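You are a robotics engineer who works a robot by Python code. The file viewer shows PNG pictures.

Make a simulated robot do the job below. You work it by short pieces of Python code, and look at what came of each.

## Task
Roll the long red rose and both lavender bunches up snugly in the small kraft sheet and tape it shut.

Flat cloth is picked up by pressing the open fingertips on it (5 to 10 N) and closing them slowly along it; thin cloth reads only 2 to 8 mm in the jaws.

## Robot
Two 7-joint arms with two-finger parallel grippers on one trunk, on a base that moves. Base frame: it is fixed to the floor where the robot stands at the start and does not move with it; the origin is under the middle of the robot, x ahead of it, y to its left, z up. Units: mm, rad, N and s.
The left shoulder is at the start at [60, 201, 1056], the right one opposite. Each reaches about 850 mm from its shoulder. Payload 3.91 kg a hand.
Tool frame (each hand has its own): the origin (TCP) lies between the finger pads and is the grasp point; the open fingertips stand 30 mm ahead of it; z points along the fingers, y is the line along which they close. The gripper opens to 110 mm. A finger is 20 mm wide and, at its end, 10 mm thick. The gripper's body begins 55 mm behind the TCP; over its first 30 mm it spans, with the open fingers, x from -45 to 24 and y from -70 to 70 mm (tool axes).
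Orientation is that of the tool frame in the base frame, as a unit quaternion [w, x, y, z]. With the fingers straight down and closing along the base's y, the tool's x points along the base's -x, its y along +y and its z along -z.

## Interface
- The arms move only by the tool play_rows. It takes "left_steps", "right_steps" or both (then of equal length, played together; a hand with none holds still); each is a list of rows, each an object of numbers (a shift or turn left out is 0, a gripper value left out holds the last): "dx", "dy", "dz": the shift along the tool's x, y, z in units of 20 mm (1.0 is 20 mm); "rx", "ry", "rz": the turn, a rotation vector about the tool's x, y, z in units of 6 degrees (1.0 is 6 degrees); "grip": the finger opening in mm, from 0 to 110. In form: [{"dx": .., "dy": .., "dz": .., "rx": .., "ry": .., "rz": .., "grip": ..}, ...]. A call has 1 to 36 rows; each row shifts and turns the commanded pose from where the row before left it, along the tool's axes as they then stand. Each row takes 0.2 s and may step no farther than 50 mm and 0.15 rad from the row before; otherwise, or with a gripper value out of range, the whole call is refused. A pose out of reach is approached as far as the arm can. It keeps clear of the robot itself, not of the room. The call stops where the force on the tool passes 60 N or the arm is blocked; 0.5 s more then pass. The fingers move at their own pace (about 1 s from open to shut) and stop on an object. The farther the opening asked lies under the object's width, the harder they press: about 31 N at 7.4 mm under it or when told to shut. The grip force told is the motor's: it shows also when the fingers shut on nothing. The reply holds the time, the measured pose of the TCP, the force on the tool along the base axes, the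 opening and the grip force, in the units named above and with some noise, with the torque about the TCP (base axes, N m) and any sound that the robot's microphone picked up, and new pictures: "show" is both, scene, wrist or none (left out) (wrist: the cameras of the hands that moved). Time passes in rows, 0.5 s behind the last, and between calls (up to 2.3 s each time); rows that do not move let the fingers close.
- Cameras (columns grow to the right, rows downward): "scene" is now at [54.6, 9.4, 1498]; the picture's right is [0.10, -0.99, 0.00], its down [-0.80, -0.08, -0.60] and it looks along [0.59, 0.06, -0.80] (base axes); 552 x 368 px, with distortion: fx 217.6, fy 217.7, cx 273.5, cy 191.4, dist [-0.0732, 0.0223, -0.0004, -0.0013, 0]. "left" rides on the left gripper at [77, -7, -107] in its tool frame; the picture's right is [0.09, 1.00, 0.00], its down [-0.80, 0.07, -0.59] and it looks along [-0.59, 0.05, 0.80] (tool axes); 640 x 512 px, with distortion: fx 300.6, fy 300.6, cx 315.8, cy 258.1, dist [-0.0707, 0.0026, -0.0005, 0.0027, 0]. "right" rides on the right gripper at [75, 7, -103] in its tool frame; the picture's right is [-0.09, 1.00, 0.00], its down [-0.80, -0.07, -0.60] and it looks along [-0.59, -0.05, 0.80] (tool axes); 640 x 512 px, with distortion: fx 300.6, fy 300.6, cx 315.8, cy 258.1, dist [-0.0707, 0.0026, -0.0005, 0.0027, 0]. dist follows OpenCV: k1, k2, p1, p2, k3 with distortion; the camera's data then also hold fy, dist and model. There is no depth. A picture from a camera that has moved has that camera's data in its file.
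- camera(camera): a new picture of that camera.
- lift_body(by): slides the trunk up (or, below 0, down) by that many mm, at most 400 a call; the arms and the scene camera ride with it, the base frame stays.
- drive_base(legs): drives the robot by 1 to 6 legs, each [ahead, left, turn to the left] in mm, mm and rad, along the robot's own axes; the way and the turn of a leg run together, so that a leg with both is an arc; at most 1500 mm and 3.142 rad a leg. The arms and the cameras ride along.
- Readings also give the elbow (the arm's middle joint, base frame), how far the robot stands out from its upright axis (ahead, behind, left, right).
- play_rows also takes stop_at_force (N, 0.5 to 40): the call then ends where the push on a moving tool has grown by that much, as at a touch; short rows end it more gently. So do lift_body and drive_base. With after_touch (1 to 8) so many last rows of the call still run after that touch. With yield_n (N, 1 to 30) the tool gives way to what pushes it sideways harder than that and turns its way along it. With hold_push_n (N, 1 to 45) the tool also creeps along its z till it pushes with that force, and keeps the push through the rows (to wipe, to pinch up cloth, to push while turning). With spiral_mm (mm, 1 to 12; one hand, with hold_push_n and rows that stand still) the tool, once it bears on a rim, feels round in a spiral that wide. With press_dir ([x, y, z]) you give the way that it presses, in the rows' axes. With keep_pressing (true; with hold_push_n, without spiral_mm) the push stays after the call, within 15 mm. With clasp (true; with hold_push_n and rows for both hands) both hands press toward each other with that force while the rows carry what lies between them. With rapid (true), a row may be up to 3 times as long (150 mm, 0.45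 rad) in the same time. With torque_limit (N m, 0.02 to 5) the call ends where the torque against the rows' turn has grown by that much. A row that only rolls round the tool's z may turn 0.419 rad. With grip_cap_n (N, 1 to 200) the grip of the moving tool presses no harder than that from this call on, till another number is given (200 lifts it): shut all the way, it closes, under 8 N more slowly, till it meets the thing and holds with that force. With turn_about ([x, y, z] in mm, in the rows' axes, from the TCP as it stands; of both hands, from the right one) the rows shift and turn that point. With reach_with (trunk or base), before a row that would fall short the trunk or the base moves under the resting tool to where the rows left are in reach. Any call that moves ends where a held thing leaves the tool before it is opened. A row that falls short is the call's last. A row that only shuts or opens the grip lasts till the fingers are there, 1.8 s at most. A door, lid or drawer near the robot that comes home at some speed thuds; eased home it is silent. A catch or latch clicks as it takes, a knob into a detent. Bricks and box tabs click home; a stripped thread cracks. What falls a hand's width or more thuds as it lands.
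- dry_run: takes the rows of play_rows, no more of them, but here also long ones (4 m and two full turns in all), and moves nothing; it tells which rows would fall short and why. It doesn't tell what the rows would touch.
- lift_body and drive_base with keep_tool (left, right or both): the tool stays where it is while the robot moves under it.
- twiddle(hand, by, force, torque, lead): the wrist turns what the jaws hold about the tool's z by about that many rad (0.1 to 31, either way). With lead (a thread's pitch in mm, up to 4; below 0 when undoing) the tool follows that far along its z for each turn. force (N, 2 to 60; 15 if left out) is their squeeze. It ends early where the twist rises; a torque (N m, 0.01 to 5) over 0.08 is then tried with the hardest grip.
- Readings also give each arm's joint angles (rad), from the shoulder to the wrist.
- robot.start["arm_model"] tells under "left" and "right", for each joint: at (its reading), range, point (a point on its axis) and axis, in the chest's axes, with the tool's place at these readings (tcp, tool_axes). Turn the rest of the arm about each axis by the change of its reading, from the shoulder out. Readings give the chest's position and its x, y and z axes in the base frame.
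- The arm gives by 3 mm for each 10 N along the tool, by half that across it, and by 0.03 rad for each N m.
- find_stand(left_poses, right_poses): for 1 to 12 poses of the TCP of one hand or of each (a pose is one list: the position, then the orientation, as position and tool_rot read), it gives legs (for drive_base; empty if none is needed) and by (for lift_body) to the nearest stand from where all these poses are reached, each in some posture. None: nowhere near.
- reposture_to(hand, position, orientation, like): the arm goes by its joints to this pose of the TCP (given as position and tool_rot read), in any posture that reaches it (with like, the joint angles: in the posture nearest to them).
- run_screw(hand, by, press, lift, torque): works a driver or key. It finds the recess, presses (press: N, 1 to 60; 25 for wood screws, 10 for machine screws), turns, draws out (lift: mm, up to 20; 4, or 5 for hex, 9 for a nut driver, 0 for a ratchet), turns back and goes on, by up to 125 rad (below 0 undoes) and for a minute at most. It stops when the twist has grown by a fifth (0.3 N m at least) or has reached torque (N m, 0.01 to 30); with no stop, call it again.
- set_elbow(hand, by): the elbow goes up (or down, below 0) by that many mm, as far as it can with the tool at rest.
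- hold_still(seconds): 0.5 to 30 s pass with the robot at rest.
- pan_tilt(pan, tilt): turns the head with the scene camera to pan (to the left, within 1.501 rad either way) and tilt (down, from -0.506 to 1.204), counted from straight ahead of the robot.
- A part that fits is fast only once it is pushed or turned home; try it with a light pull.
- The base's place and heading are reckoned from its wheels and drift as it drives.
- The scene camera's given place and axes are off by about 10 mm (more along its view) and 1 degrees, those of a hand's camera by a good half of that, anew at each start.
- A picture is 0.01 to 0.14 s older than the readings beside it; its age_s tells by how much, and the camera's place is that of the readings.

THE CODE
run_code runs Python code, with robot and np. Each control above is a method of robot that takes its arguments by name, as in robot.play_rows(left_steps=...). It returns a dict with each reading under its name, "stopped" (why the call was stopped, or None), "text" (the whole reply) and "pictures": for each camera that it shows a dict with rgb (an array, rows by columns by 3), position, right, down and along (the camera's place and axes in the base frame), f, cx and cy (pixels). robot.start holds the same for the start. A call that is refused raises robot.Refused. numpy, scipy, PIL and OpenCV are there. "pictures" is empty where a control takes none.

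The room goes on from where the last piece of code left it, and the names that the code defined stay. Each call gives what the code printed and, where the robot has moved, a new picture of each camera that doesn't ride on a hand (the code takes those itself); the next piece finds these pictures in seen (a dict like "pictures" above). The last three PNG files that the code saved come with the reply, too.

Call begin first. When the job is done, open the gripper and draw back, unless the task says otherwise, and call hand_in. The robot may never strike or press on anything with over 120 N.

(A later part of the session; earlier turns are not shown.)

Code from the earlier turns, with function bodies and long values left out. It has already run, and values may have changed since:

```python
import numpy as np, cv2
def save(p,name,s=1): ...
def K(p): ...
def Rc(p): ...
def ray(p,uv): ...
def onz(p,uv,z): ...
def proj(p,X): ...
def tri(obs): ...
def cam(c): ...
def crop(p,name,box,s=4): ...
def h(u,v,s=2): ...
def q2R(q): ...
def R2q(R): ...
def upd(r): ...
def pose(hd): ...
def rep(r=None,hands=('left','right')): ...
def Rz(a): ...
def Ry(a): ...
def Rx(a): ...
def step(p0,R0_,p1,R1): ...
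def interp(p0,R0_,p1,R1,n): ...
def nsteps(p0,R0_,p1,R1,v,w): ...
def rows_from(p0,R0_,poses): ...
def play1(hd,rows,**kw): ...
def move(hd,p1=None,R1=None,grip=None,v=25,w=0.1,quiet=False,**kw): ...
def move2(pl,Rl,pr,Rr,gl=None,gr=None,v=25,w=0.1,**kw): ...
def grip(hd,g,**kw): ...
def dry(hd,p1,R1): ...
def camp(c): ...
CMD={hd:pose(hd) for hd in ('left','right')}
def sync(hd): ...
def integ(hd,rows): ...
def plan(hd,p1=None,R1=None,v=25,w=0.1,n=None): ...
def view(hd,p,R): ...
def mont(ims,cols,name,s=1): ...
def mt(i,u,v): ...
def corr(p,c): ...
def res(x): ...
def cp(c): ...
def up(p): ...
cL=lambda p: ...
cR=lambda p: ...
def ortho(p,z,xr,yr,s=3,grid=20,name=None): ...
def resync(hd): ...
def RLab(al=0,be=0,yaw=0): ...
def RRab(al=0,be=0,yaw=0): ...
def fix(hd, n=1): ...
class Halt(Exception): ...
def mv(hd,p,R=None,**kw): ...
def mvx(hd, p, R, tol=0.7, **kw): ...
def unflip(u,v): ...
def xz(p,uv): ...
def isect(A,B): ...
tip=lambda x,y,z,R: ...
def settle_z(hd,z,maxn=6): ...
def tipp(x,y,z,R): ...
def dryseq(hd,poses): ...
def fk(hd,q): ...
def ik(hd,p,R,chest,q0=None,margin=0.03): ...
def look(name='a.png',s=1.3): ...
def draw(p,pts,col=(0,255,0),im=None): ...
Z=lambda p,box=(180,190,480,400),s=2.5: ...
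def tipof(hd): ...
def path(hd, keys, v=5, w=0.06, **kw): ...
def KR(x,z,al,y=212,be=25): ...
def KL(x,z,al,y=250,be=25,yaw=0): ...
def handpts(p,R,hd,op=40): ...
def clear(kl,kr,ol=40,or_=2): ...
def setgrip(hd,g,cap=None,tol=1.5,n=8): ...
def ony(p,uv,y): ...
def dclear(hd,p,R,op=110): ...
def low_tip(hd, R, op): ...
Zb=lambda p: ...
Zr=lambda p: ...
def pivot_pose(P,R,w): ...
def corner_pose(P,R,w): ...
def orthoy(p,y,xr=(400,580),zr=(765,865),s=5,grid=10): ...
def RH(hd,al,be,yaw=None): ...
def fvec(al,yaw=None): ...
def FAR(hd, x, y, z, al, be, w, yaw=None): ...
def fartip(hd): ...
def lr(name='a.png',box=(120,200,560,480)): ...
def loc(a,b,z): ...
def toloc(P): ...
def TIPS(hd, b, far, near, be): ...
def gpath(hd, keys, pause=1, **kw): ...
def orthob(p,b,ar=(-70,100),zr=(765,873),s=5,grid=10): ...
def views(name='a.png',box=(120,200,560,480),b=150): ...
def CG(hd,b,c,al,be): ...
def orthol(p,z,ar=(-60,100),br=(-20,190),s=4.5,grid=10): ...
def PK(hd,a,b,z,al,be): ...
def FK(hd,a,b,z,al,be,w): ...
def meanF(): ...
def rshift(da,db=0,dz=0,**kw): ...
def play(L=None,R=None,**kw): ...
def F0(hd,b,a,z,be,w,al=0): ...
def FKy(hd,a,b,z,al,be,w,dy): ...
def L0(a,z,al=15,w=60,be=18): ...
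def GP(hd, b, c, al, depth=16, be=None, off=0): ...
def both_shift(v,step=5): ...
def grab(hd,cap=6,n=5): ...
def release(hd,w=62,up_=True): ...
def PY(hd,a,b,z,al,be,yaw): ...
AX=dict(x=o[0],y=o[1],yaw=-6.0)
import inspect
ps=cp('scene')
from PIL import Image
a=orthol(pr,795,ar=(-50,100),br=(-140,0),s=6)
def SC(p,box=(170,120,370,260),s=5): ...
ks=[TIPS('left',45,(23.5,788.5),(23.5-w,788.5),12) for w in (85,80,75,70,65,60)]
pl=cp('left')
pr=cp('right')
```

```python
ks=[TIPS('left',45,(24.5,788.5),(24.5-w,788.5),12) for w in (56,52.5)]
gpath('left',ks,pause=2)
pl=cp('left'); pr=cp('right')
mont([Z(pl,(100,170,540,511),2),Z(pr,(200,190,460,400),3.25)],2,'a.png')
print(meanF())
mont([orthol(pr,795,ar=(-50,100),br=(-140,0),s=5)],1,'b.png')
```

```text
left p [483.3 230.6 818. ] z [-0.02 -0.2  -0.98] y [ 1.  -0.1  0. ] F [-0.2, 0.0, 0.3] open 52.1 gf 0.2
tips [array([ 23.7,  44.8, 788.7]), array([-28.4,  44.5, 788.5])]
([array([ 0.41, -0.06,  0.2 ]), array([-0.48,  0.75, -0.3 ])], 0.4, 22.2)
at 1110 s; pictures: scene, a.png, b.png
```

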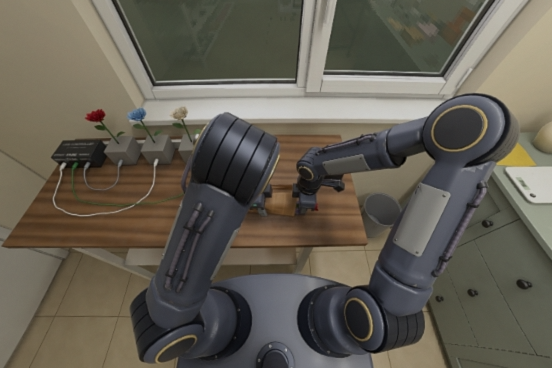

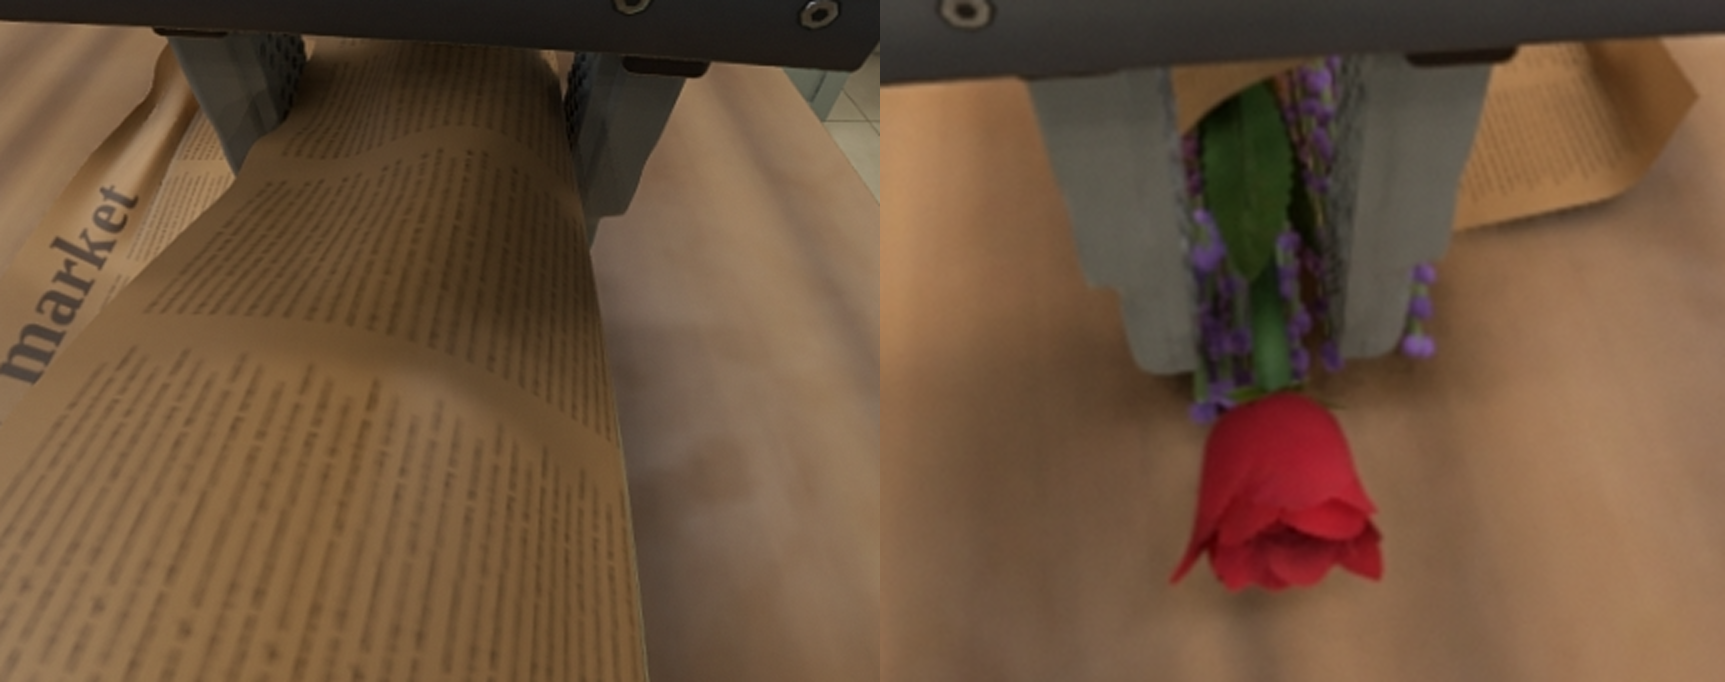

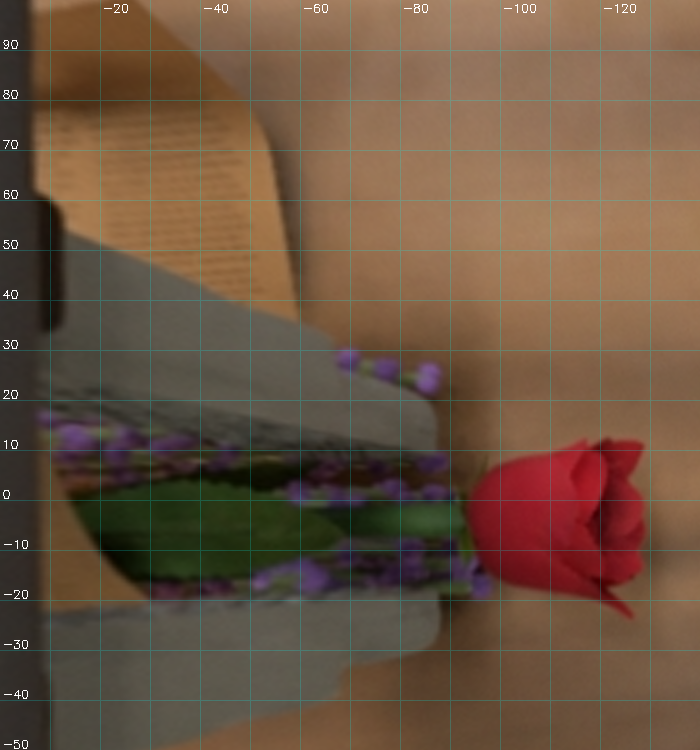

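```python
print(toloc(tipof('right')) if callable(tipof) else '')
path('right',[PY('right',4.3,-87,811,0,0,2.5)],v=2,w=0.02)
print(toloc(tipof('right')),meanF())
path('right',[PY('right',4.3,-87,807,0,0,2.5)],v=1,w=0.02)
print(toloc(tipof('right')),meanF())
pl=cp('left'); pr=cp('right')
mont([Z(pl,(100,170,540,511),2),Z(pr,(200,190,460,400),3.25)],2,'a.png')
```

```text
[ -4.9 -87.1 811.2]
right p [476.6  92.1 839.9] z [ 0. -0. -1.] y [-1.    0.06 -0.  ] F [-0.3, 0.4, -1.1] open 22.2 gf 7.9
[  5.4 -87.8 809.9] ([array([ 0.37, -0.66,  1.  ]), array([ 0. ,  0. , -0.1])], 0.1, 22.2)
right p [477.1  92.  836.6] z [ 0. -0. -1.] y [-1.    0.06 -0.  ] F [0.5, 0.4, 1.8] open 22.2 gf 7.6
[  5.9 -87.9 806.6] ([array([-0.01,  1.  ,  0.1 ]), array([0.25, 0.53, 0.7 ])], 0.3, 22.2)
at 1115 s; pictures: scene, a.png
```

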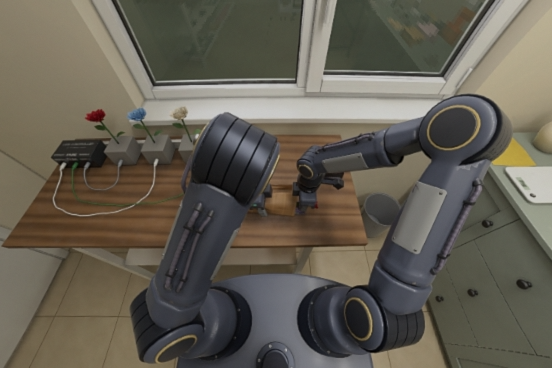

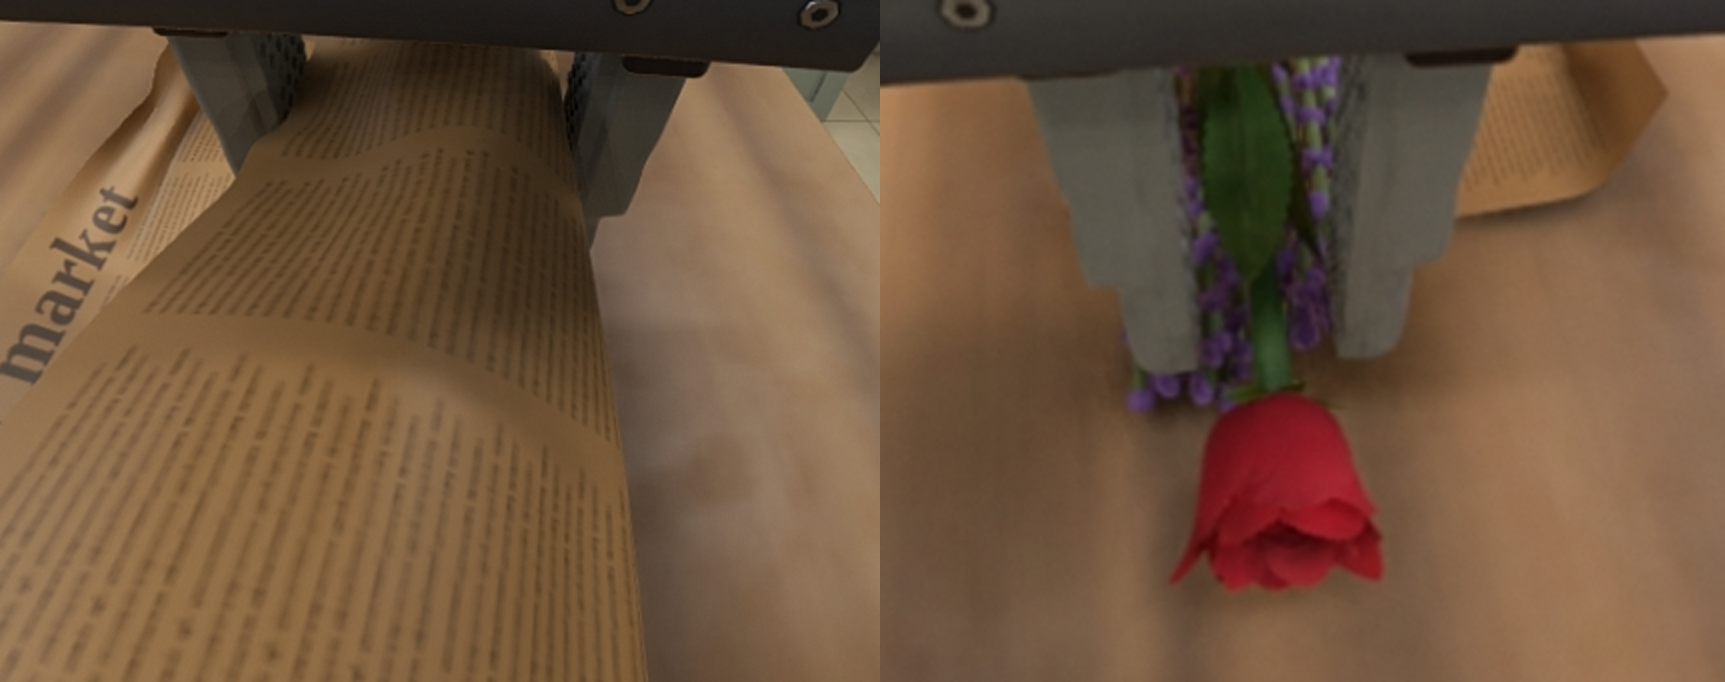

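```python
play1('right',[{'grip':28.0},{},{}])
pr0=cp('right')
play1('right',[{'grip':58.0},{},{},{}],grip_cap_n=200)
pr=cp('right'); pl=cp('left')
mont([Z(pr0,(200,190,460,400),3.25),Z(pr,(200,190,460,400),3.25)],2,'a.png')
rep()
```

```text
left p [483.4 230.6 818. ] z [-0.02 -0.2  -0.98] y [ 1.  -0.1  0. ] F [-0.7, 0.4, 0.0] open 52.1 gf 0.5
right p [475.2  92.  836.2] z [ 0.  0. -1.] y [-1.    0.06  0.  ] F [-0.2, 0.3, -0.4] open 58.2 gf 0.1
at 1117 s; pictures: scene, a.png
```

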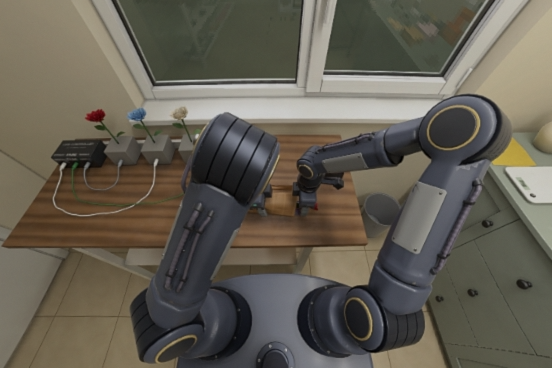

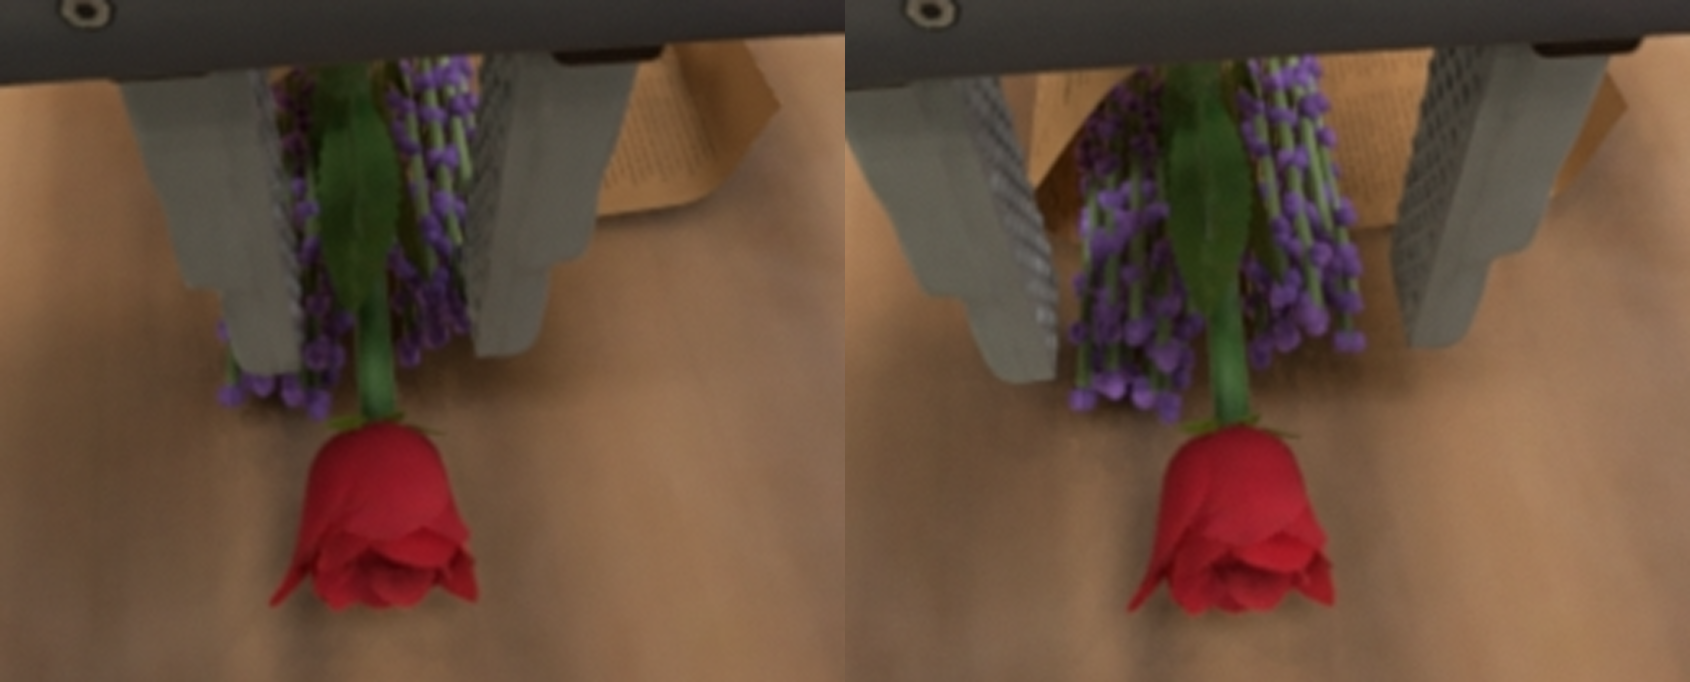

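```python
p,R=CMD['right']
path('right',[(p+[0,0,45],R)],v=12)
path('right',[(np.array([470,40,905.]),RRab(0,35,-3)),(np.array([470,-5,870.]),RRab(0,52,-3)),(np.array([470,-8,852.]),RRab(0,52,-3))],v=20,w=0.1)
pr=cp('right')
mont([Z(pr,(160,190,500,420),4)],1,'a.png')
mont([orthob(pr,-60,ar=(-70,120),zr=(765,873),s=6)],1,'b.png')
```

```text
right p [476.1  90.9 881.4] z [ 0.  0. -1.] y [-1.    0.06 -0.  ] F [0.1, 0.4, -0.2] open 58.2 gf 0.1
right p [470.6  -9.9 851. ] z [ 0.04  0.79 -0.62] y [-1.    0.05 -0.  ] F [0.4, -0.1, 0.1] open 58.2 gf 0.0
at 1122 s; pictures: scene, a.png, b.png
```

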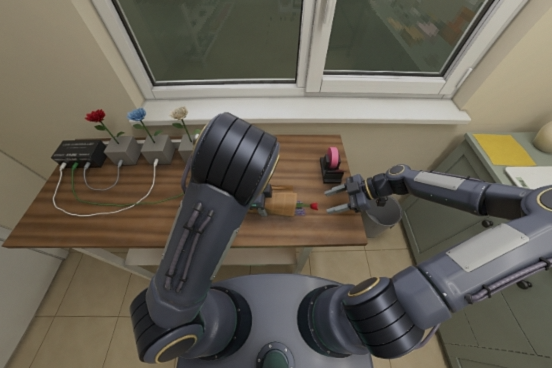

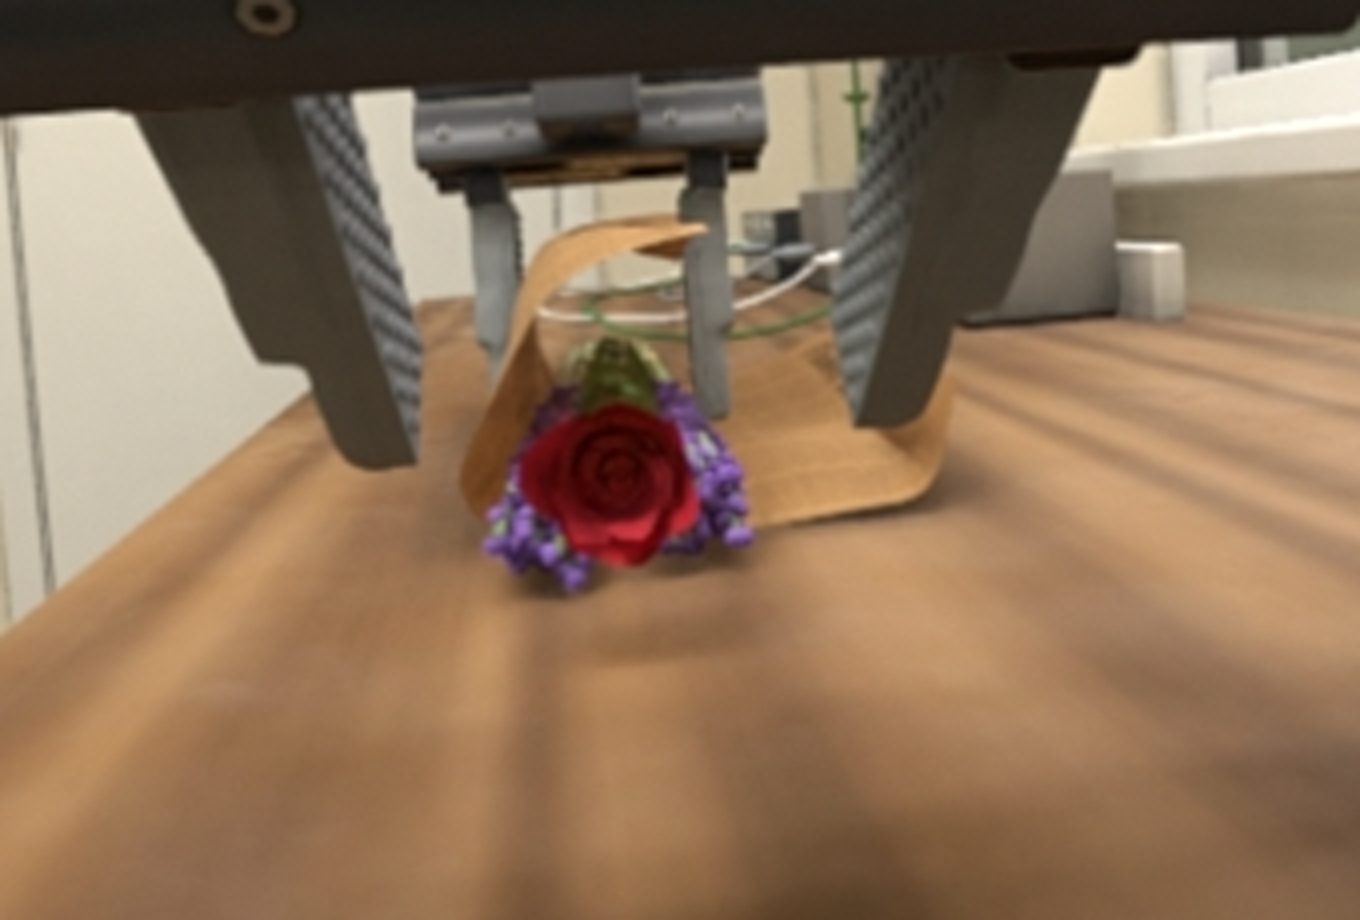

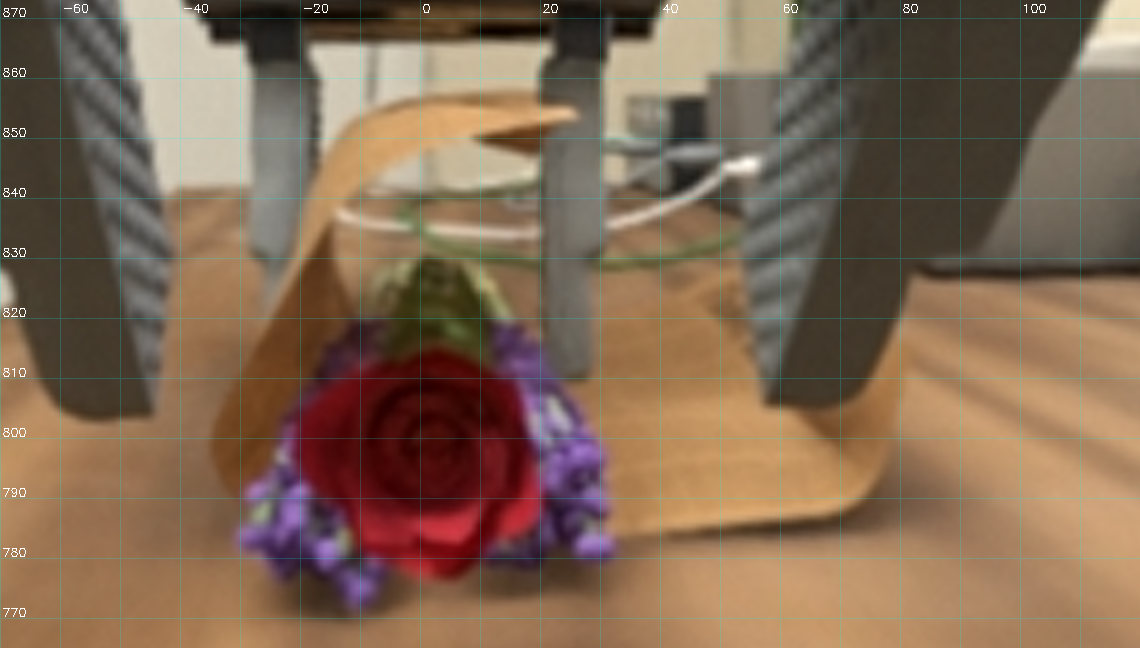

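```python
play1('right',[{'grip':100.0},{}])
path('right',[(np.array([505,5,862.]),RRab(0,48,-3))],v=20,w=0.1)
pA=cp('right')
print(dclear('right',*CMD['right']))
path('right',[(np.array([505,60,900.]),RRab(0,30,-3)),(np.array([520,105,885.]),RRab(0,12,-3))],v=20,w=0.1)
pB=cp('right')
mont([Z(pA,(160,190,500,400),4)],1,'a.png')
mont([Z(pB,(130,190,530,440),3.5)],1,'b.png')
mont([orthol(pB,786,ar=(-50,120),br=(-140,60),s=5)],1,'c.png')
```

```text
right p [506.    5.7 862.8] z [ 0.04  0.74 -0.67] y [-1.    0.05 -0.  ] F [-0.4, -0.3, -0.8] open 100.5 gf 0.3
1.9
right p [520.  103.4 884.4] z [ 0.01  0.21 -0.98] y [-1.    0.05 -0.  ] F [0.7, 0.0, -0.4] open 100.5 gf 0.0
at 1126 s; pictures: scene, a.png, b.png, c.png
```

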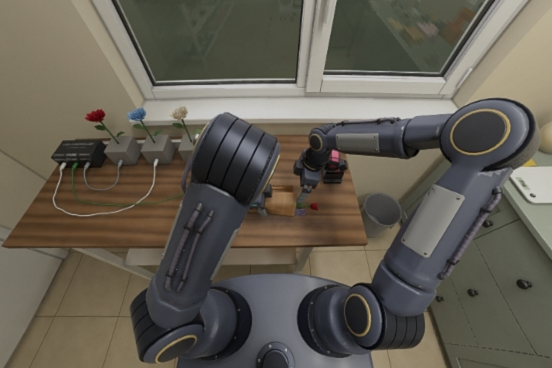

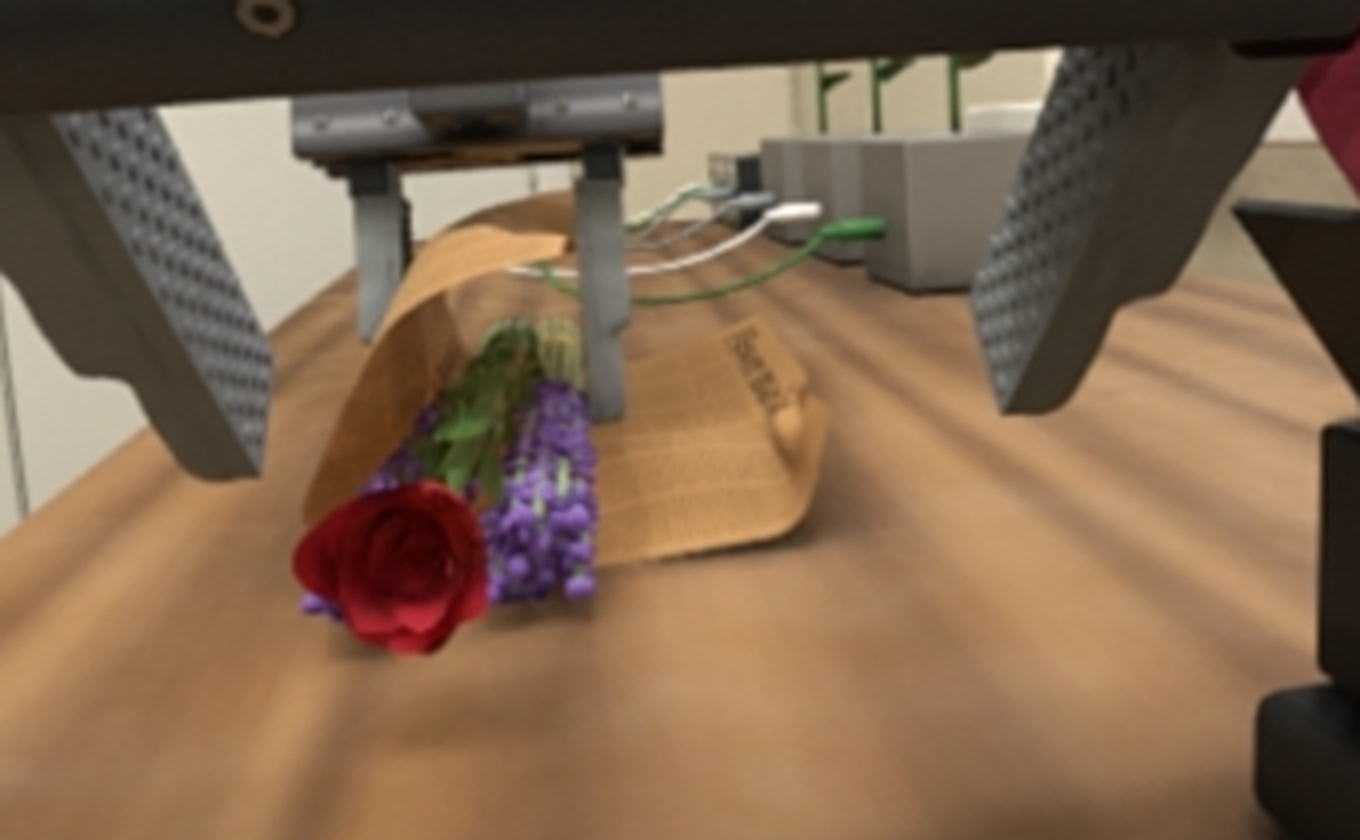

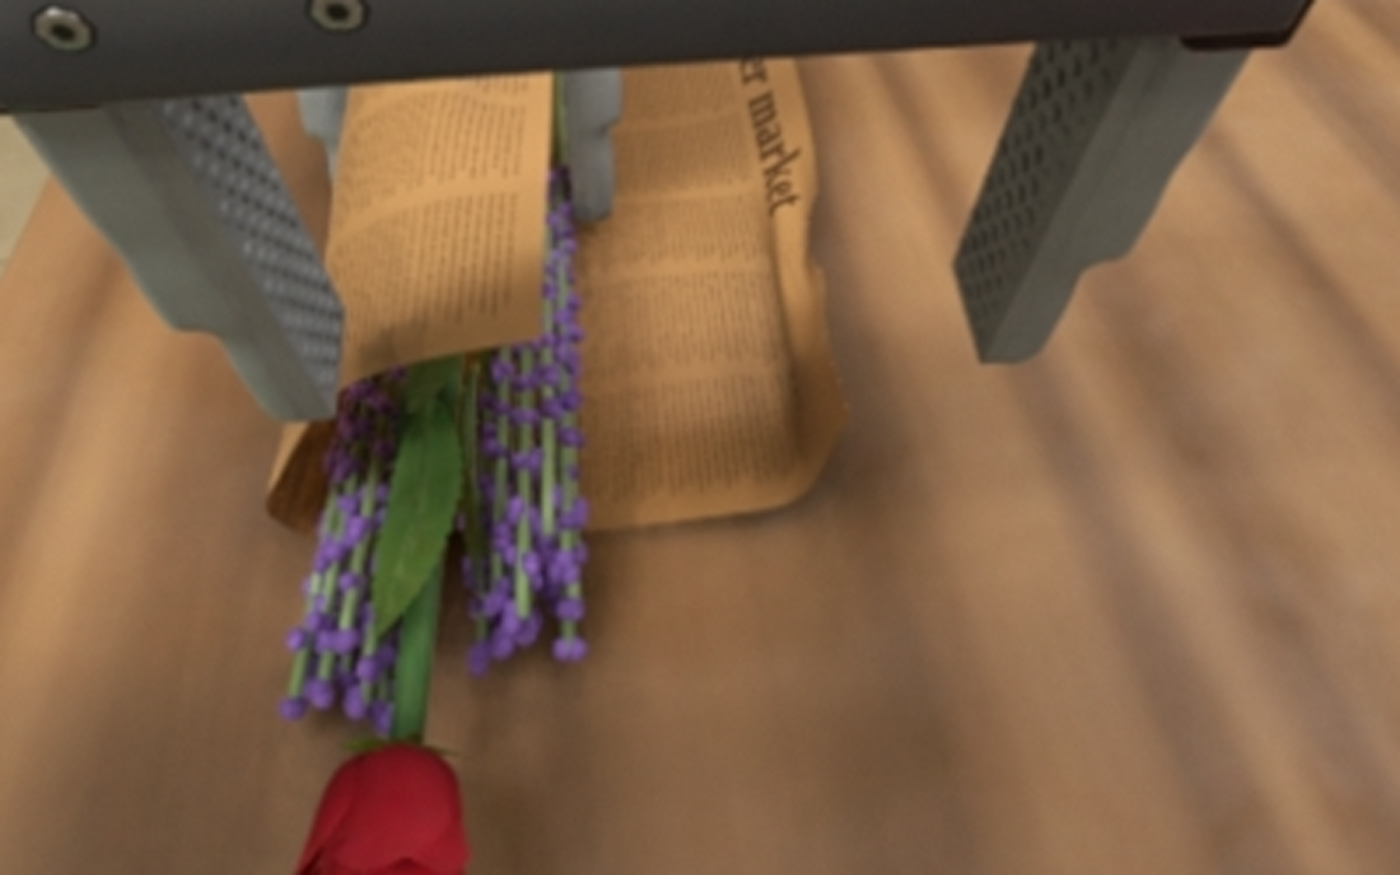

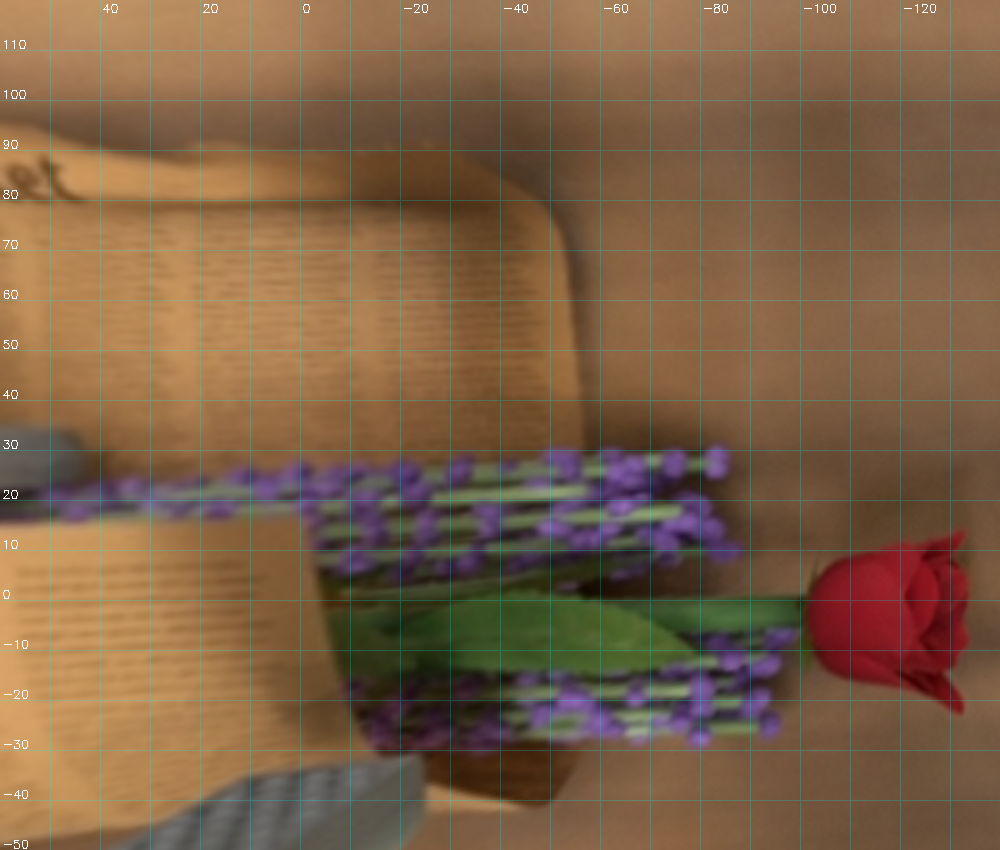

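```python
kl=TIPS('left',45,(24.5,788.5),(-28,788.5),12)[:2]
kl2=TIPS('left',45,(24.5,788.5),(-28,788.5),20)[:2]
for (a,b,z,al,be,op) in [(84,25,793,-20,24,30),(84,25,793,-30,24,30),(84,15,793,-20,24,30),(84,35,793,-35,24,30),(62,20,783,-15,30,4),(62,5,783,-10,25,4),(60,30,783,-30,30,4)]:
    k=PK('right',a,b,z,al,be)
    print((a,b,z,al,be),clear(kl,k,52,op),clear(kl2,k,52,op),dclear('right',*k,op))
```

```text
(84, 25, 793, -20, 24) (0.6, 6.4, 0.6) (7.4, 5.1, 0.6) 29.2
(84, 25, 793, -30, 24) (1.8, 6.4, -3.0) (9.4, 5.1, -3.0) 22.6
(84, 15, 793, -20, 24) (2.3, 6.4, 0.6) (15.9, 5.1, 0.6) 20.1
(84, 35, 793, -35, 24) (1.7, 6.4, -4.7) (4.8, 5.1, -4.7) 31.6
(62, 20, 783, -15, 30) (2.5, 6.4, -4.9) (15.4, 5.1, -4.9) 22.5
(62, 5, 783, -10, 25) (8.9, 6.4, -3.2) (22.0, 5.1, -3.2) 27.7
(60, 30, 783, -30, 30) (2.3, 6.4, -7.3) (7.4, 5.1, -7.3) 20.0
at 1126 s; pictures: none, as the robot has not moved
```

```python
def zp(u,v,box,s): return unflip(box[0]+(u+0.5)/s-0.5,box[1]+(v+0.5)/s-0.5)
bA=(160,190);bB=(130,190)
for nm,ua,ub in [('corner',(830,408),(848,403)),('notch',(808,388),(818,262)),('lid corner',(565,238),(548,340)),('rear',(303,515),(268,497)),('t',(783,415),(795,205))]:
    X,e=tri([(pA,zp(*ua,bA,4)),(pB,zp(*ub,bB,3.5))]); print(nm,toloc(X),e)
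mont([Z(pA,(320,250,400,340),9),Z(pB,(320,200,400,350),5.4)],2,'a.png')
mont([up(pB)],1,'b.png',1.6)
```

```text
corner [ 85.9 -46.9 814.5] [0.3, 0.3]
notch [8.670e+01 7.000e-01 8.087e+02] [0.7, 0.7]
lid corner [ 29.6 -67.  859.3] [0.1, 0.1]
rear [-34.8 -55.2 799.7] [0.4, 0.4]
t [ 85.3  40.9 791.8] [0.9, 0.9]
at 1126 s; pictures: a.png, b.png
```

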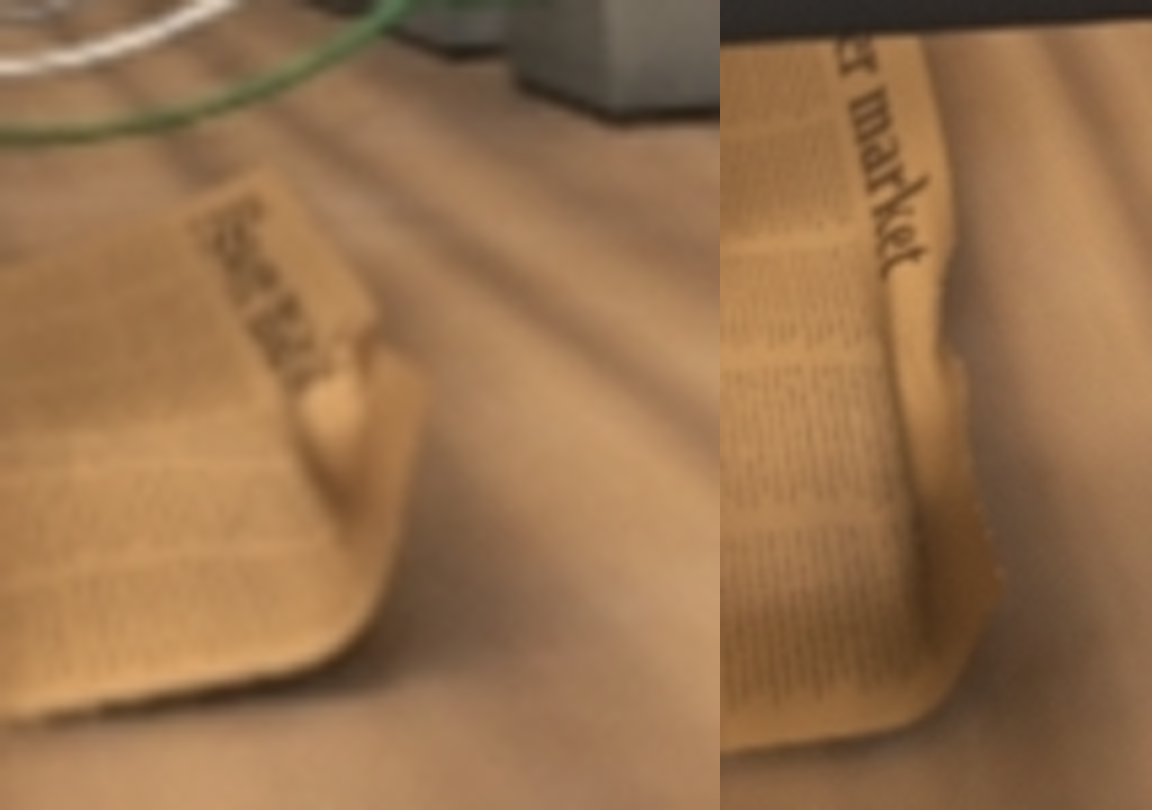

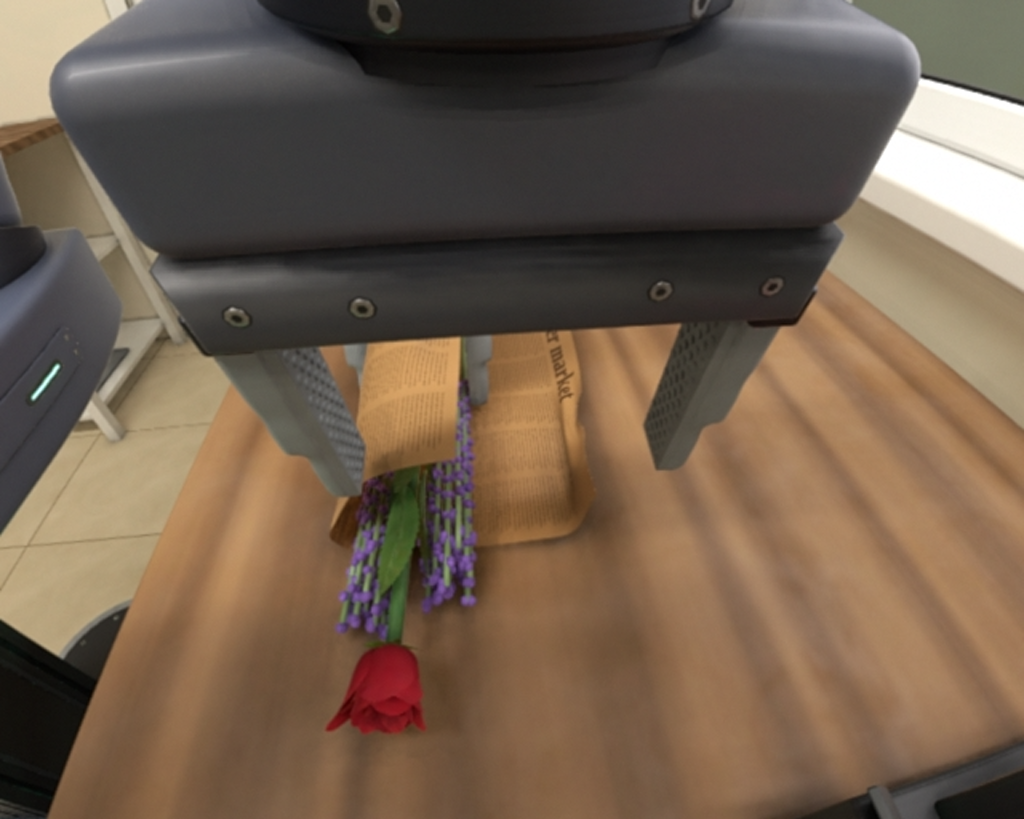

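```python
p,R=CMD['right']
print(dclear('right',p+[0,0,35],R,100))
path('right',[(p+[0,0,35],R)],v=12)
play1('right',[{'grip':32.0},{}])
kl=TIPS('left',45,(24.5,789.5),(-28,789.5),22)
path('left',[kl[:2]],v=3,w=0.025)
print(fartip('left'),[toloc(t) for t in fartip('left')])
k=PK('right',83,22,795,-15,22); k0=(k[0]-40*k[1][:,2],k[1])
k1=PK('right',83,-10,875,-10,15)
for kk in (k1,k0,k): print(clear(kl[:2],kk,52,32),dclear('right',*kk,32))
p0,R0_=CMD['right']
ps_=interp(p0,R0_,*k1,4)+interp(*k1,*k0,4)+interp(*k0,*k,3)
print([dclear('right',*q,32) for q in ps_]); print([clear(kl[:2],q,52,32)[0] for q in ps_])
dryseq('right',ps_)
```

```text
83.0
right p [519.8 105.  919.4] z [ 0.02  0.21 -0.98] y [-1.    0.05 -0.01] F [-1.2, -0.8, 0.0] open 100.5 gf 0.0
left p [485.1 237.5 818.2] z [-0.03 -0.37 -0.93] y [ 1.   -0.1   0.01] F [0.0, -0.1, -1.8] open 52.1 gf 0.1
(array([510.1, 223.9, 790.5]), array([458.3, 229. , 790.2])) [array([ 24.8,  46.8, 790.5]), array([-27.2,  46.4, 790.2])]
(35.7, 5.8, 87.9) 71.6
(34.3, 5.8, 40.5) 37.1
(8.3, 5.8, 4.7) 35.3
[74.4, 69.4, 68.8, 71.6, 62.3, 55.7, 48.5, 37.1, 35.4, 35.4, 35.3]
[75.6, 63.0, 49.3, 35.7, 33.8, 33.4, 33.2, 34.3, 25.1, 17.4, 8.3]
every row is in reach
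at 1130 s; pictures: scene
```

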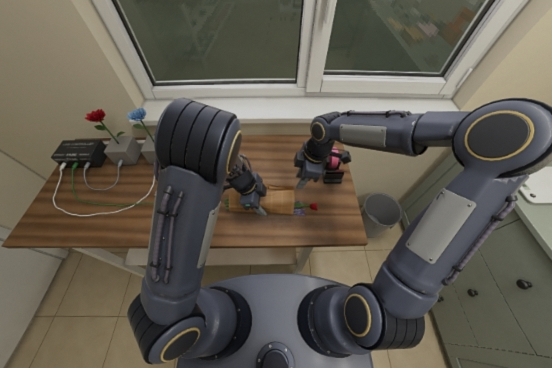

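```python
k=PK('right',83,16,795,-15,23); k0=(k[0]-28*k[1][:,2],k[1])
for kk in (k0,k): print(clear(kl[:2],kk,52,32),dclear('right',*kk,32))
path('right',[k1,k0],v=14,w=0.08)
pr=cp('right'); pl=cp('left')
mont([Z(pl,(60,170,500,480),2),Z(pr,(180,190,480,420),2.7)],2,'a.png')
```

```text
(33.5, 5.8, 29.4) 27.5
(15.4, 5.8, 4.5) 27.5
right p [576.9 161.7 845.9] z [-0.2   0.41 -0.89] y [-0.96  0.1   0.26] F [0.1, -0.3, 0.1] open 32.1 gf 0.1
Traceback (most recent call last):
  File "code173", line 5, in <module>
    mont([Z(pl,(60,170,500,480),2),Z(pr,(180,190,480,420),2.7)],2,'a.png')
    ~~~~^^^^^^^^^^^^^^^^^^^^^^^^^^^^^^^^^^^^^^^^^^^^^^^^^^^^^^^^^^^^^^^^^^
  File "code8", line 49, in mont
    Image.fromarray(np.vstack([np.hstack(ims[i:i+cols]) for i in range(0,len(ims),cols)])).save(name)
                               ~~~~~~~~~^^^^^^^^^^^^^^^
ValueError: all the input array dimensions except for the concatenation axis must match exactly, but along dimension 0, the array at index 0 has size 620 and the array at index 1 has size 621
at 1132 s; pictures: scene
```

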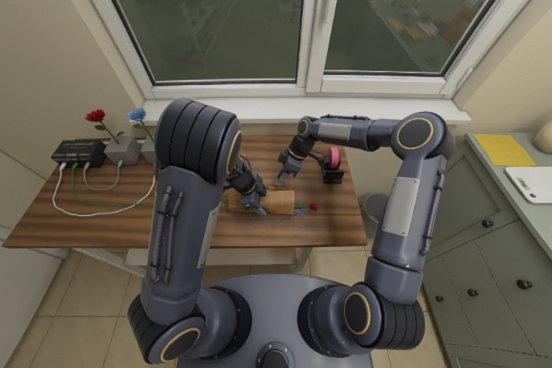

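```python
def mont(ims,cols,name,s=1):
    ims=[cv2.resize(i,None,fx=s,fy=s,interpolation=cv2.INTER_AREA if s<1 else cv2.INTER_CUBIC) if s!=1 else i for i in ims]
    h=max(i.shape[0] for i in ims); rows=[]
    for k in range(0,len(ims),cols):
        rows.append(np.hstack([np.pad(i,((0,h-i.shape[0]),(0,4),(0,0))) for i in ims[k:k+cols]]))
    w=max(r.shape[1] for r in rows)
    Image.fromarray(np.vstack([np.pad(r,((0,4),(0,w-r.shape[1]),(0,0))) for r in rows])).save(name)
def LR(name='a.png',bl=(100,190,540,480),br=(100,190,540,480),s=2.1):
    global pl,pr
    pl=cp('left'); pr=cp('right'); mont([Z(pl,bl,s),Z(pr,br,s)],2,name)
LR()
```

```text
at 1132 s; pictures: a.png
```

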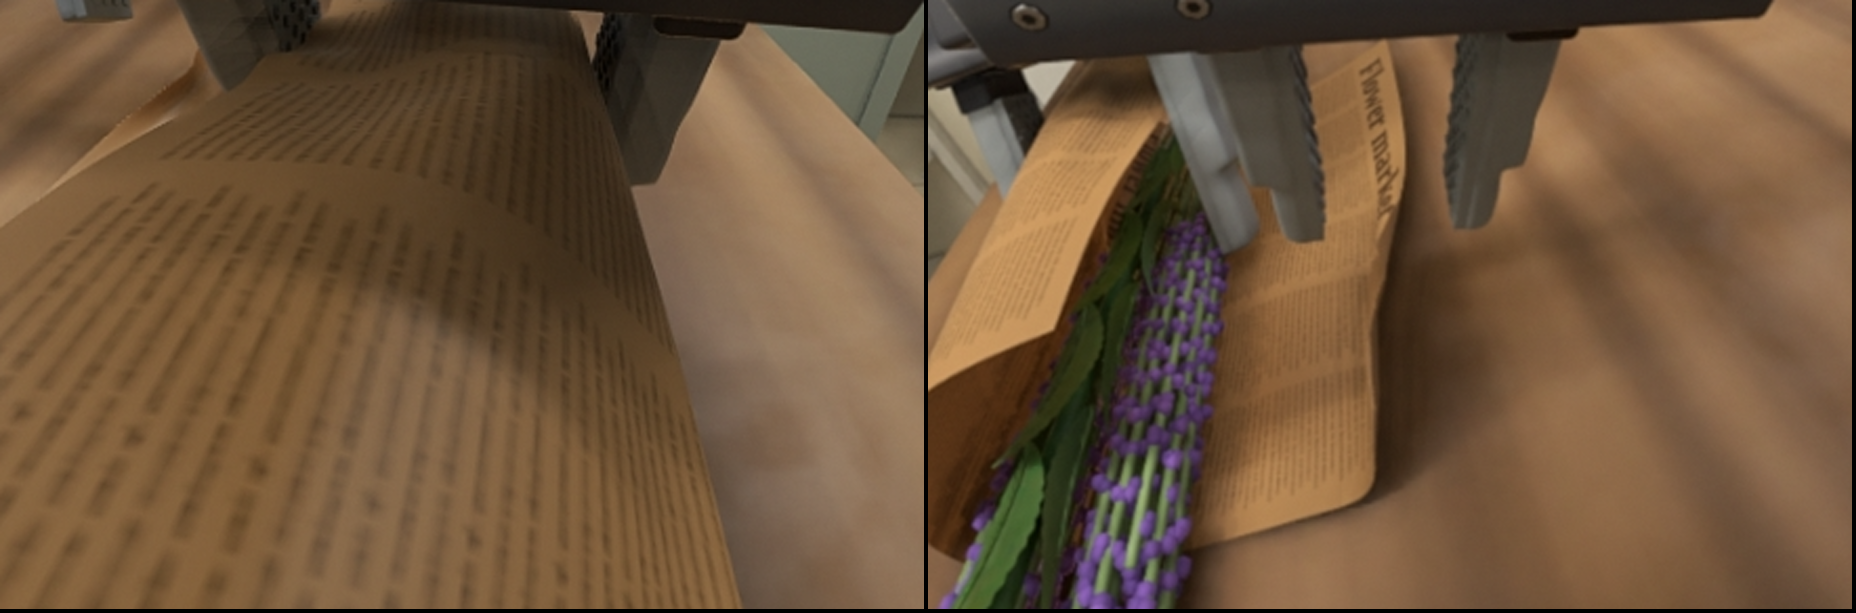

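```python
k=PK('right',82.5,16,796,-15,23)
path('right',[k],v=5,stop_at_force=4)
print(toloc(tipof('right')))
play1('right',[{'grip':20.0},{},{'grip':13.0},{},{'grip':6.0},{}],grip_cap_n=12)
setgrip('right',0,12)
rep(); LR()
```

```text
right p [572.4 174.4 822.1] z [-0.19  0.41 -0.89] y [-0.96  0.1   0.26] F [-0.4, 0.6, 0.5] open 32.1 gf 0.1
[ 84.9  15.7 795.4]
right open 1.8 gf 13.2
left p [485.1 237.4 818.3] z [-0.03 -0.37 -0.93] y [ 1.   -0.1   0.01] F [0.4, 0.4, 0.8] open 52.1 gf 0.1
right p [572.  174.4 822.3] z [-0.2   0.41 -0.89] y [-0.96  0.1   0.26] F [0.3, -0.5, 0.0] open 1.8 gf 13.2
at 1139 s; pictures: scene, a.png
```

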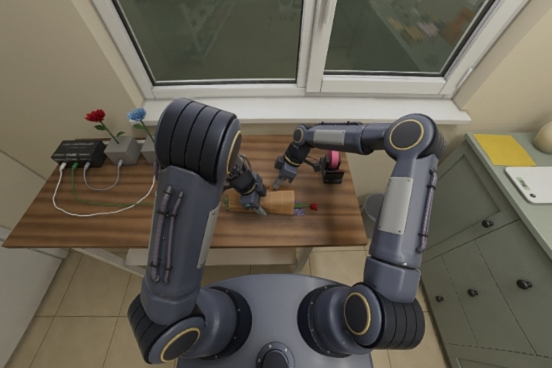

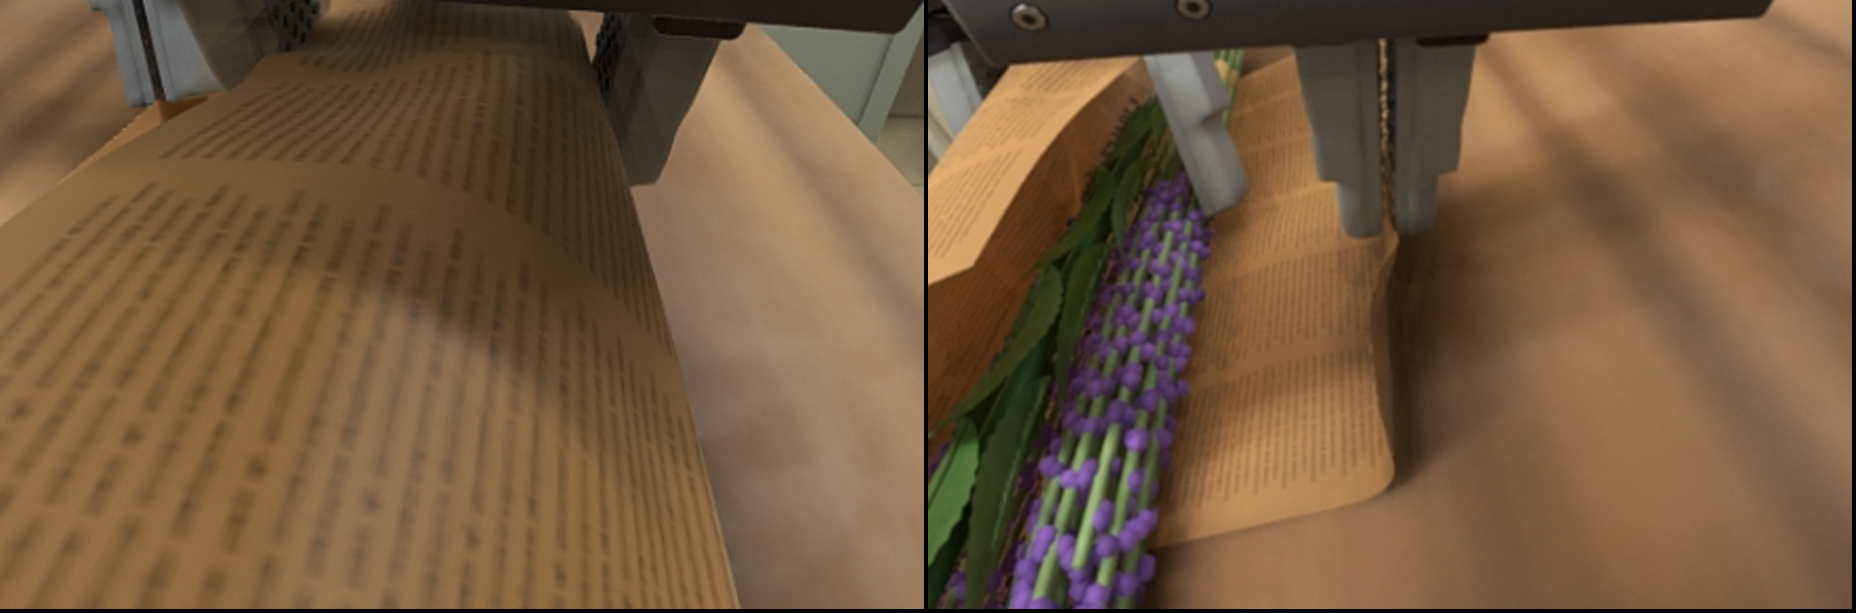

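```python
def sh(da,db=0,dz=0): return Rz(AX['yaw'])@np.array([da,db,dz],float)
def pull(dl,dr,v=2.0):
    kl_=(CMD['left'][0]+sh(-dl,-dl*0.04),CMD['left'][1]); kr_=(CMD['right'][0]+sh(dr,dr*0.04),CMD['right'][1])
    print('disp',dclear('right',*kr_,2))
    r=move2(*kl_,*kr_,v=v,stop_at_force=6); return r
pull(12,6)
print([toloc(t) for t in fartip('left')],toloc(tipof('right')),meanF()); LR()
```

```text
disp 27.5
left p [472.2 237.9 817.4] z [-0.03 -0.37 -0.93] y [ 1.   -0.1   0.01] F [0.8, -1.5, 0.6] open 52.1 gf 0.5
right p [576.6 174.9 822.9] z [-0.2   0.41 -0.89] y [-0.96  0.1   0.26] F [-0.4, 1.1, 0.5] open 1.8 gf 12.7
[array([ 12.1,  45.9, 789.7]), array([-40.1,  45.5, 789.3])] [ 88.9  16.7 796.2] ([array([ 0.28,  0.23, -0.4 ]), array([0.57, 0.36, 0.5 ])], 0.4, 1.8)
at 1142 s; pictures: scene, a.png
```

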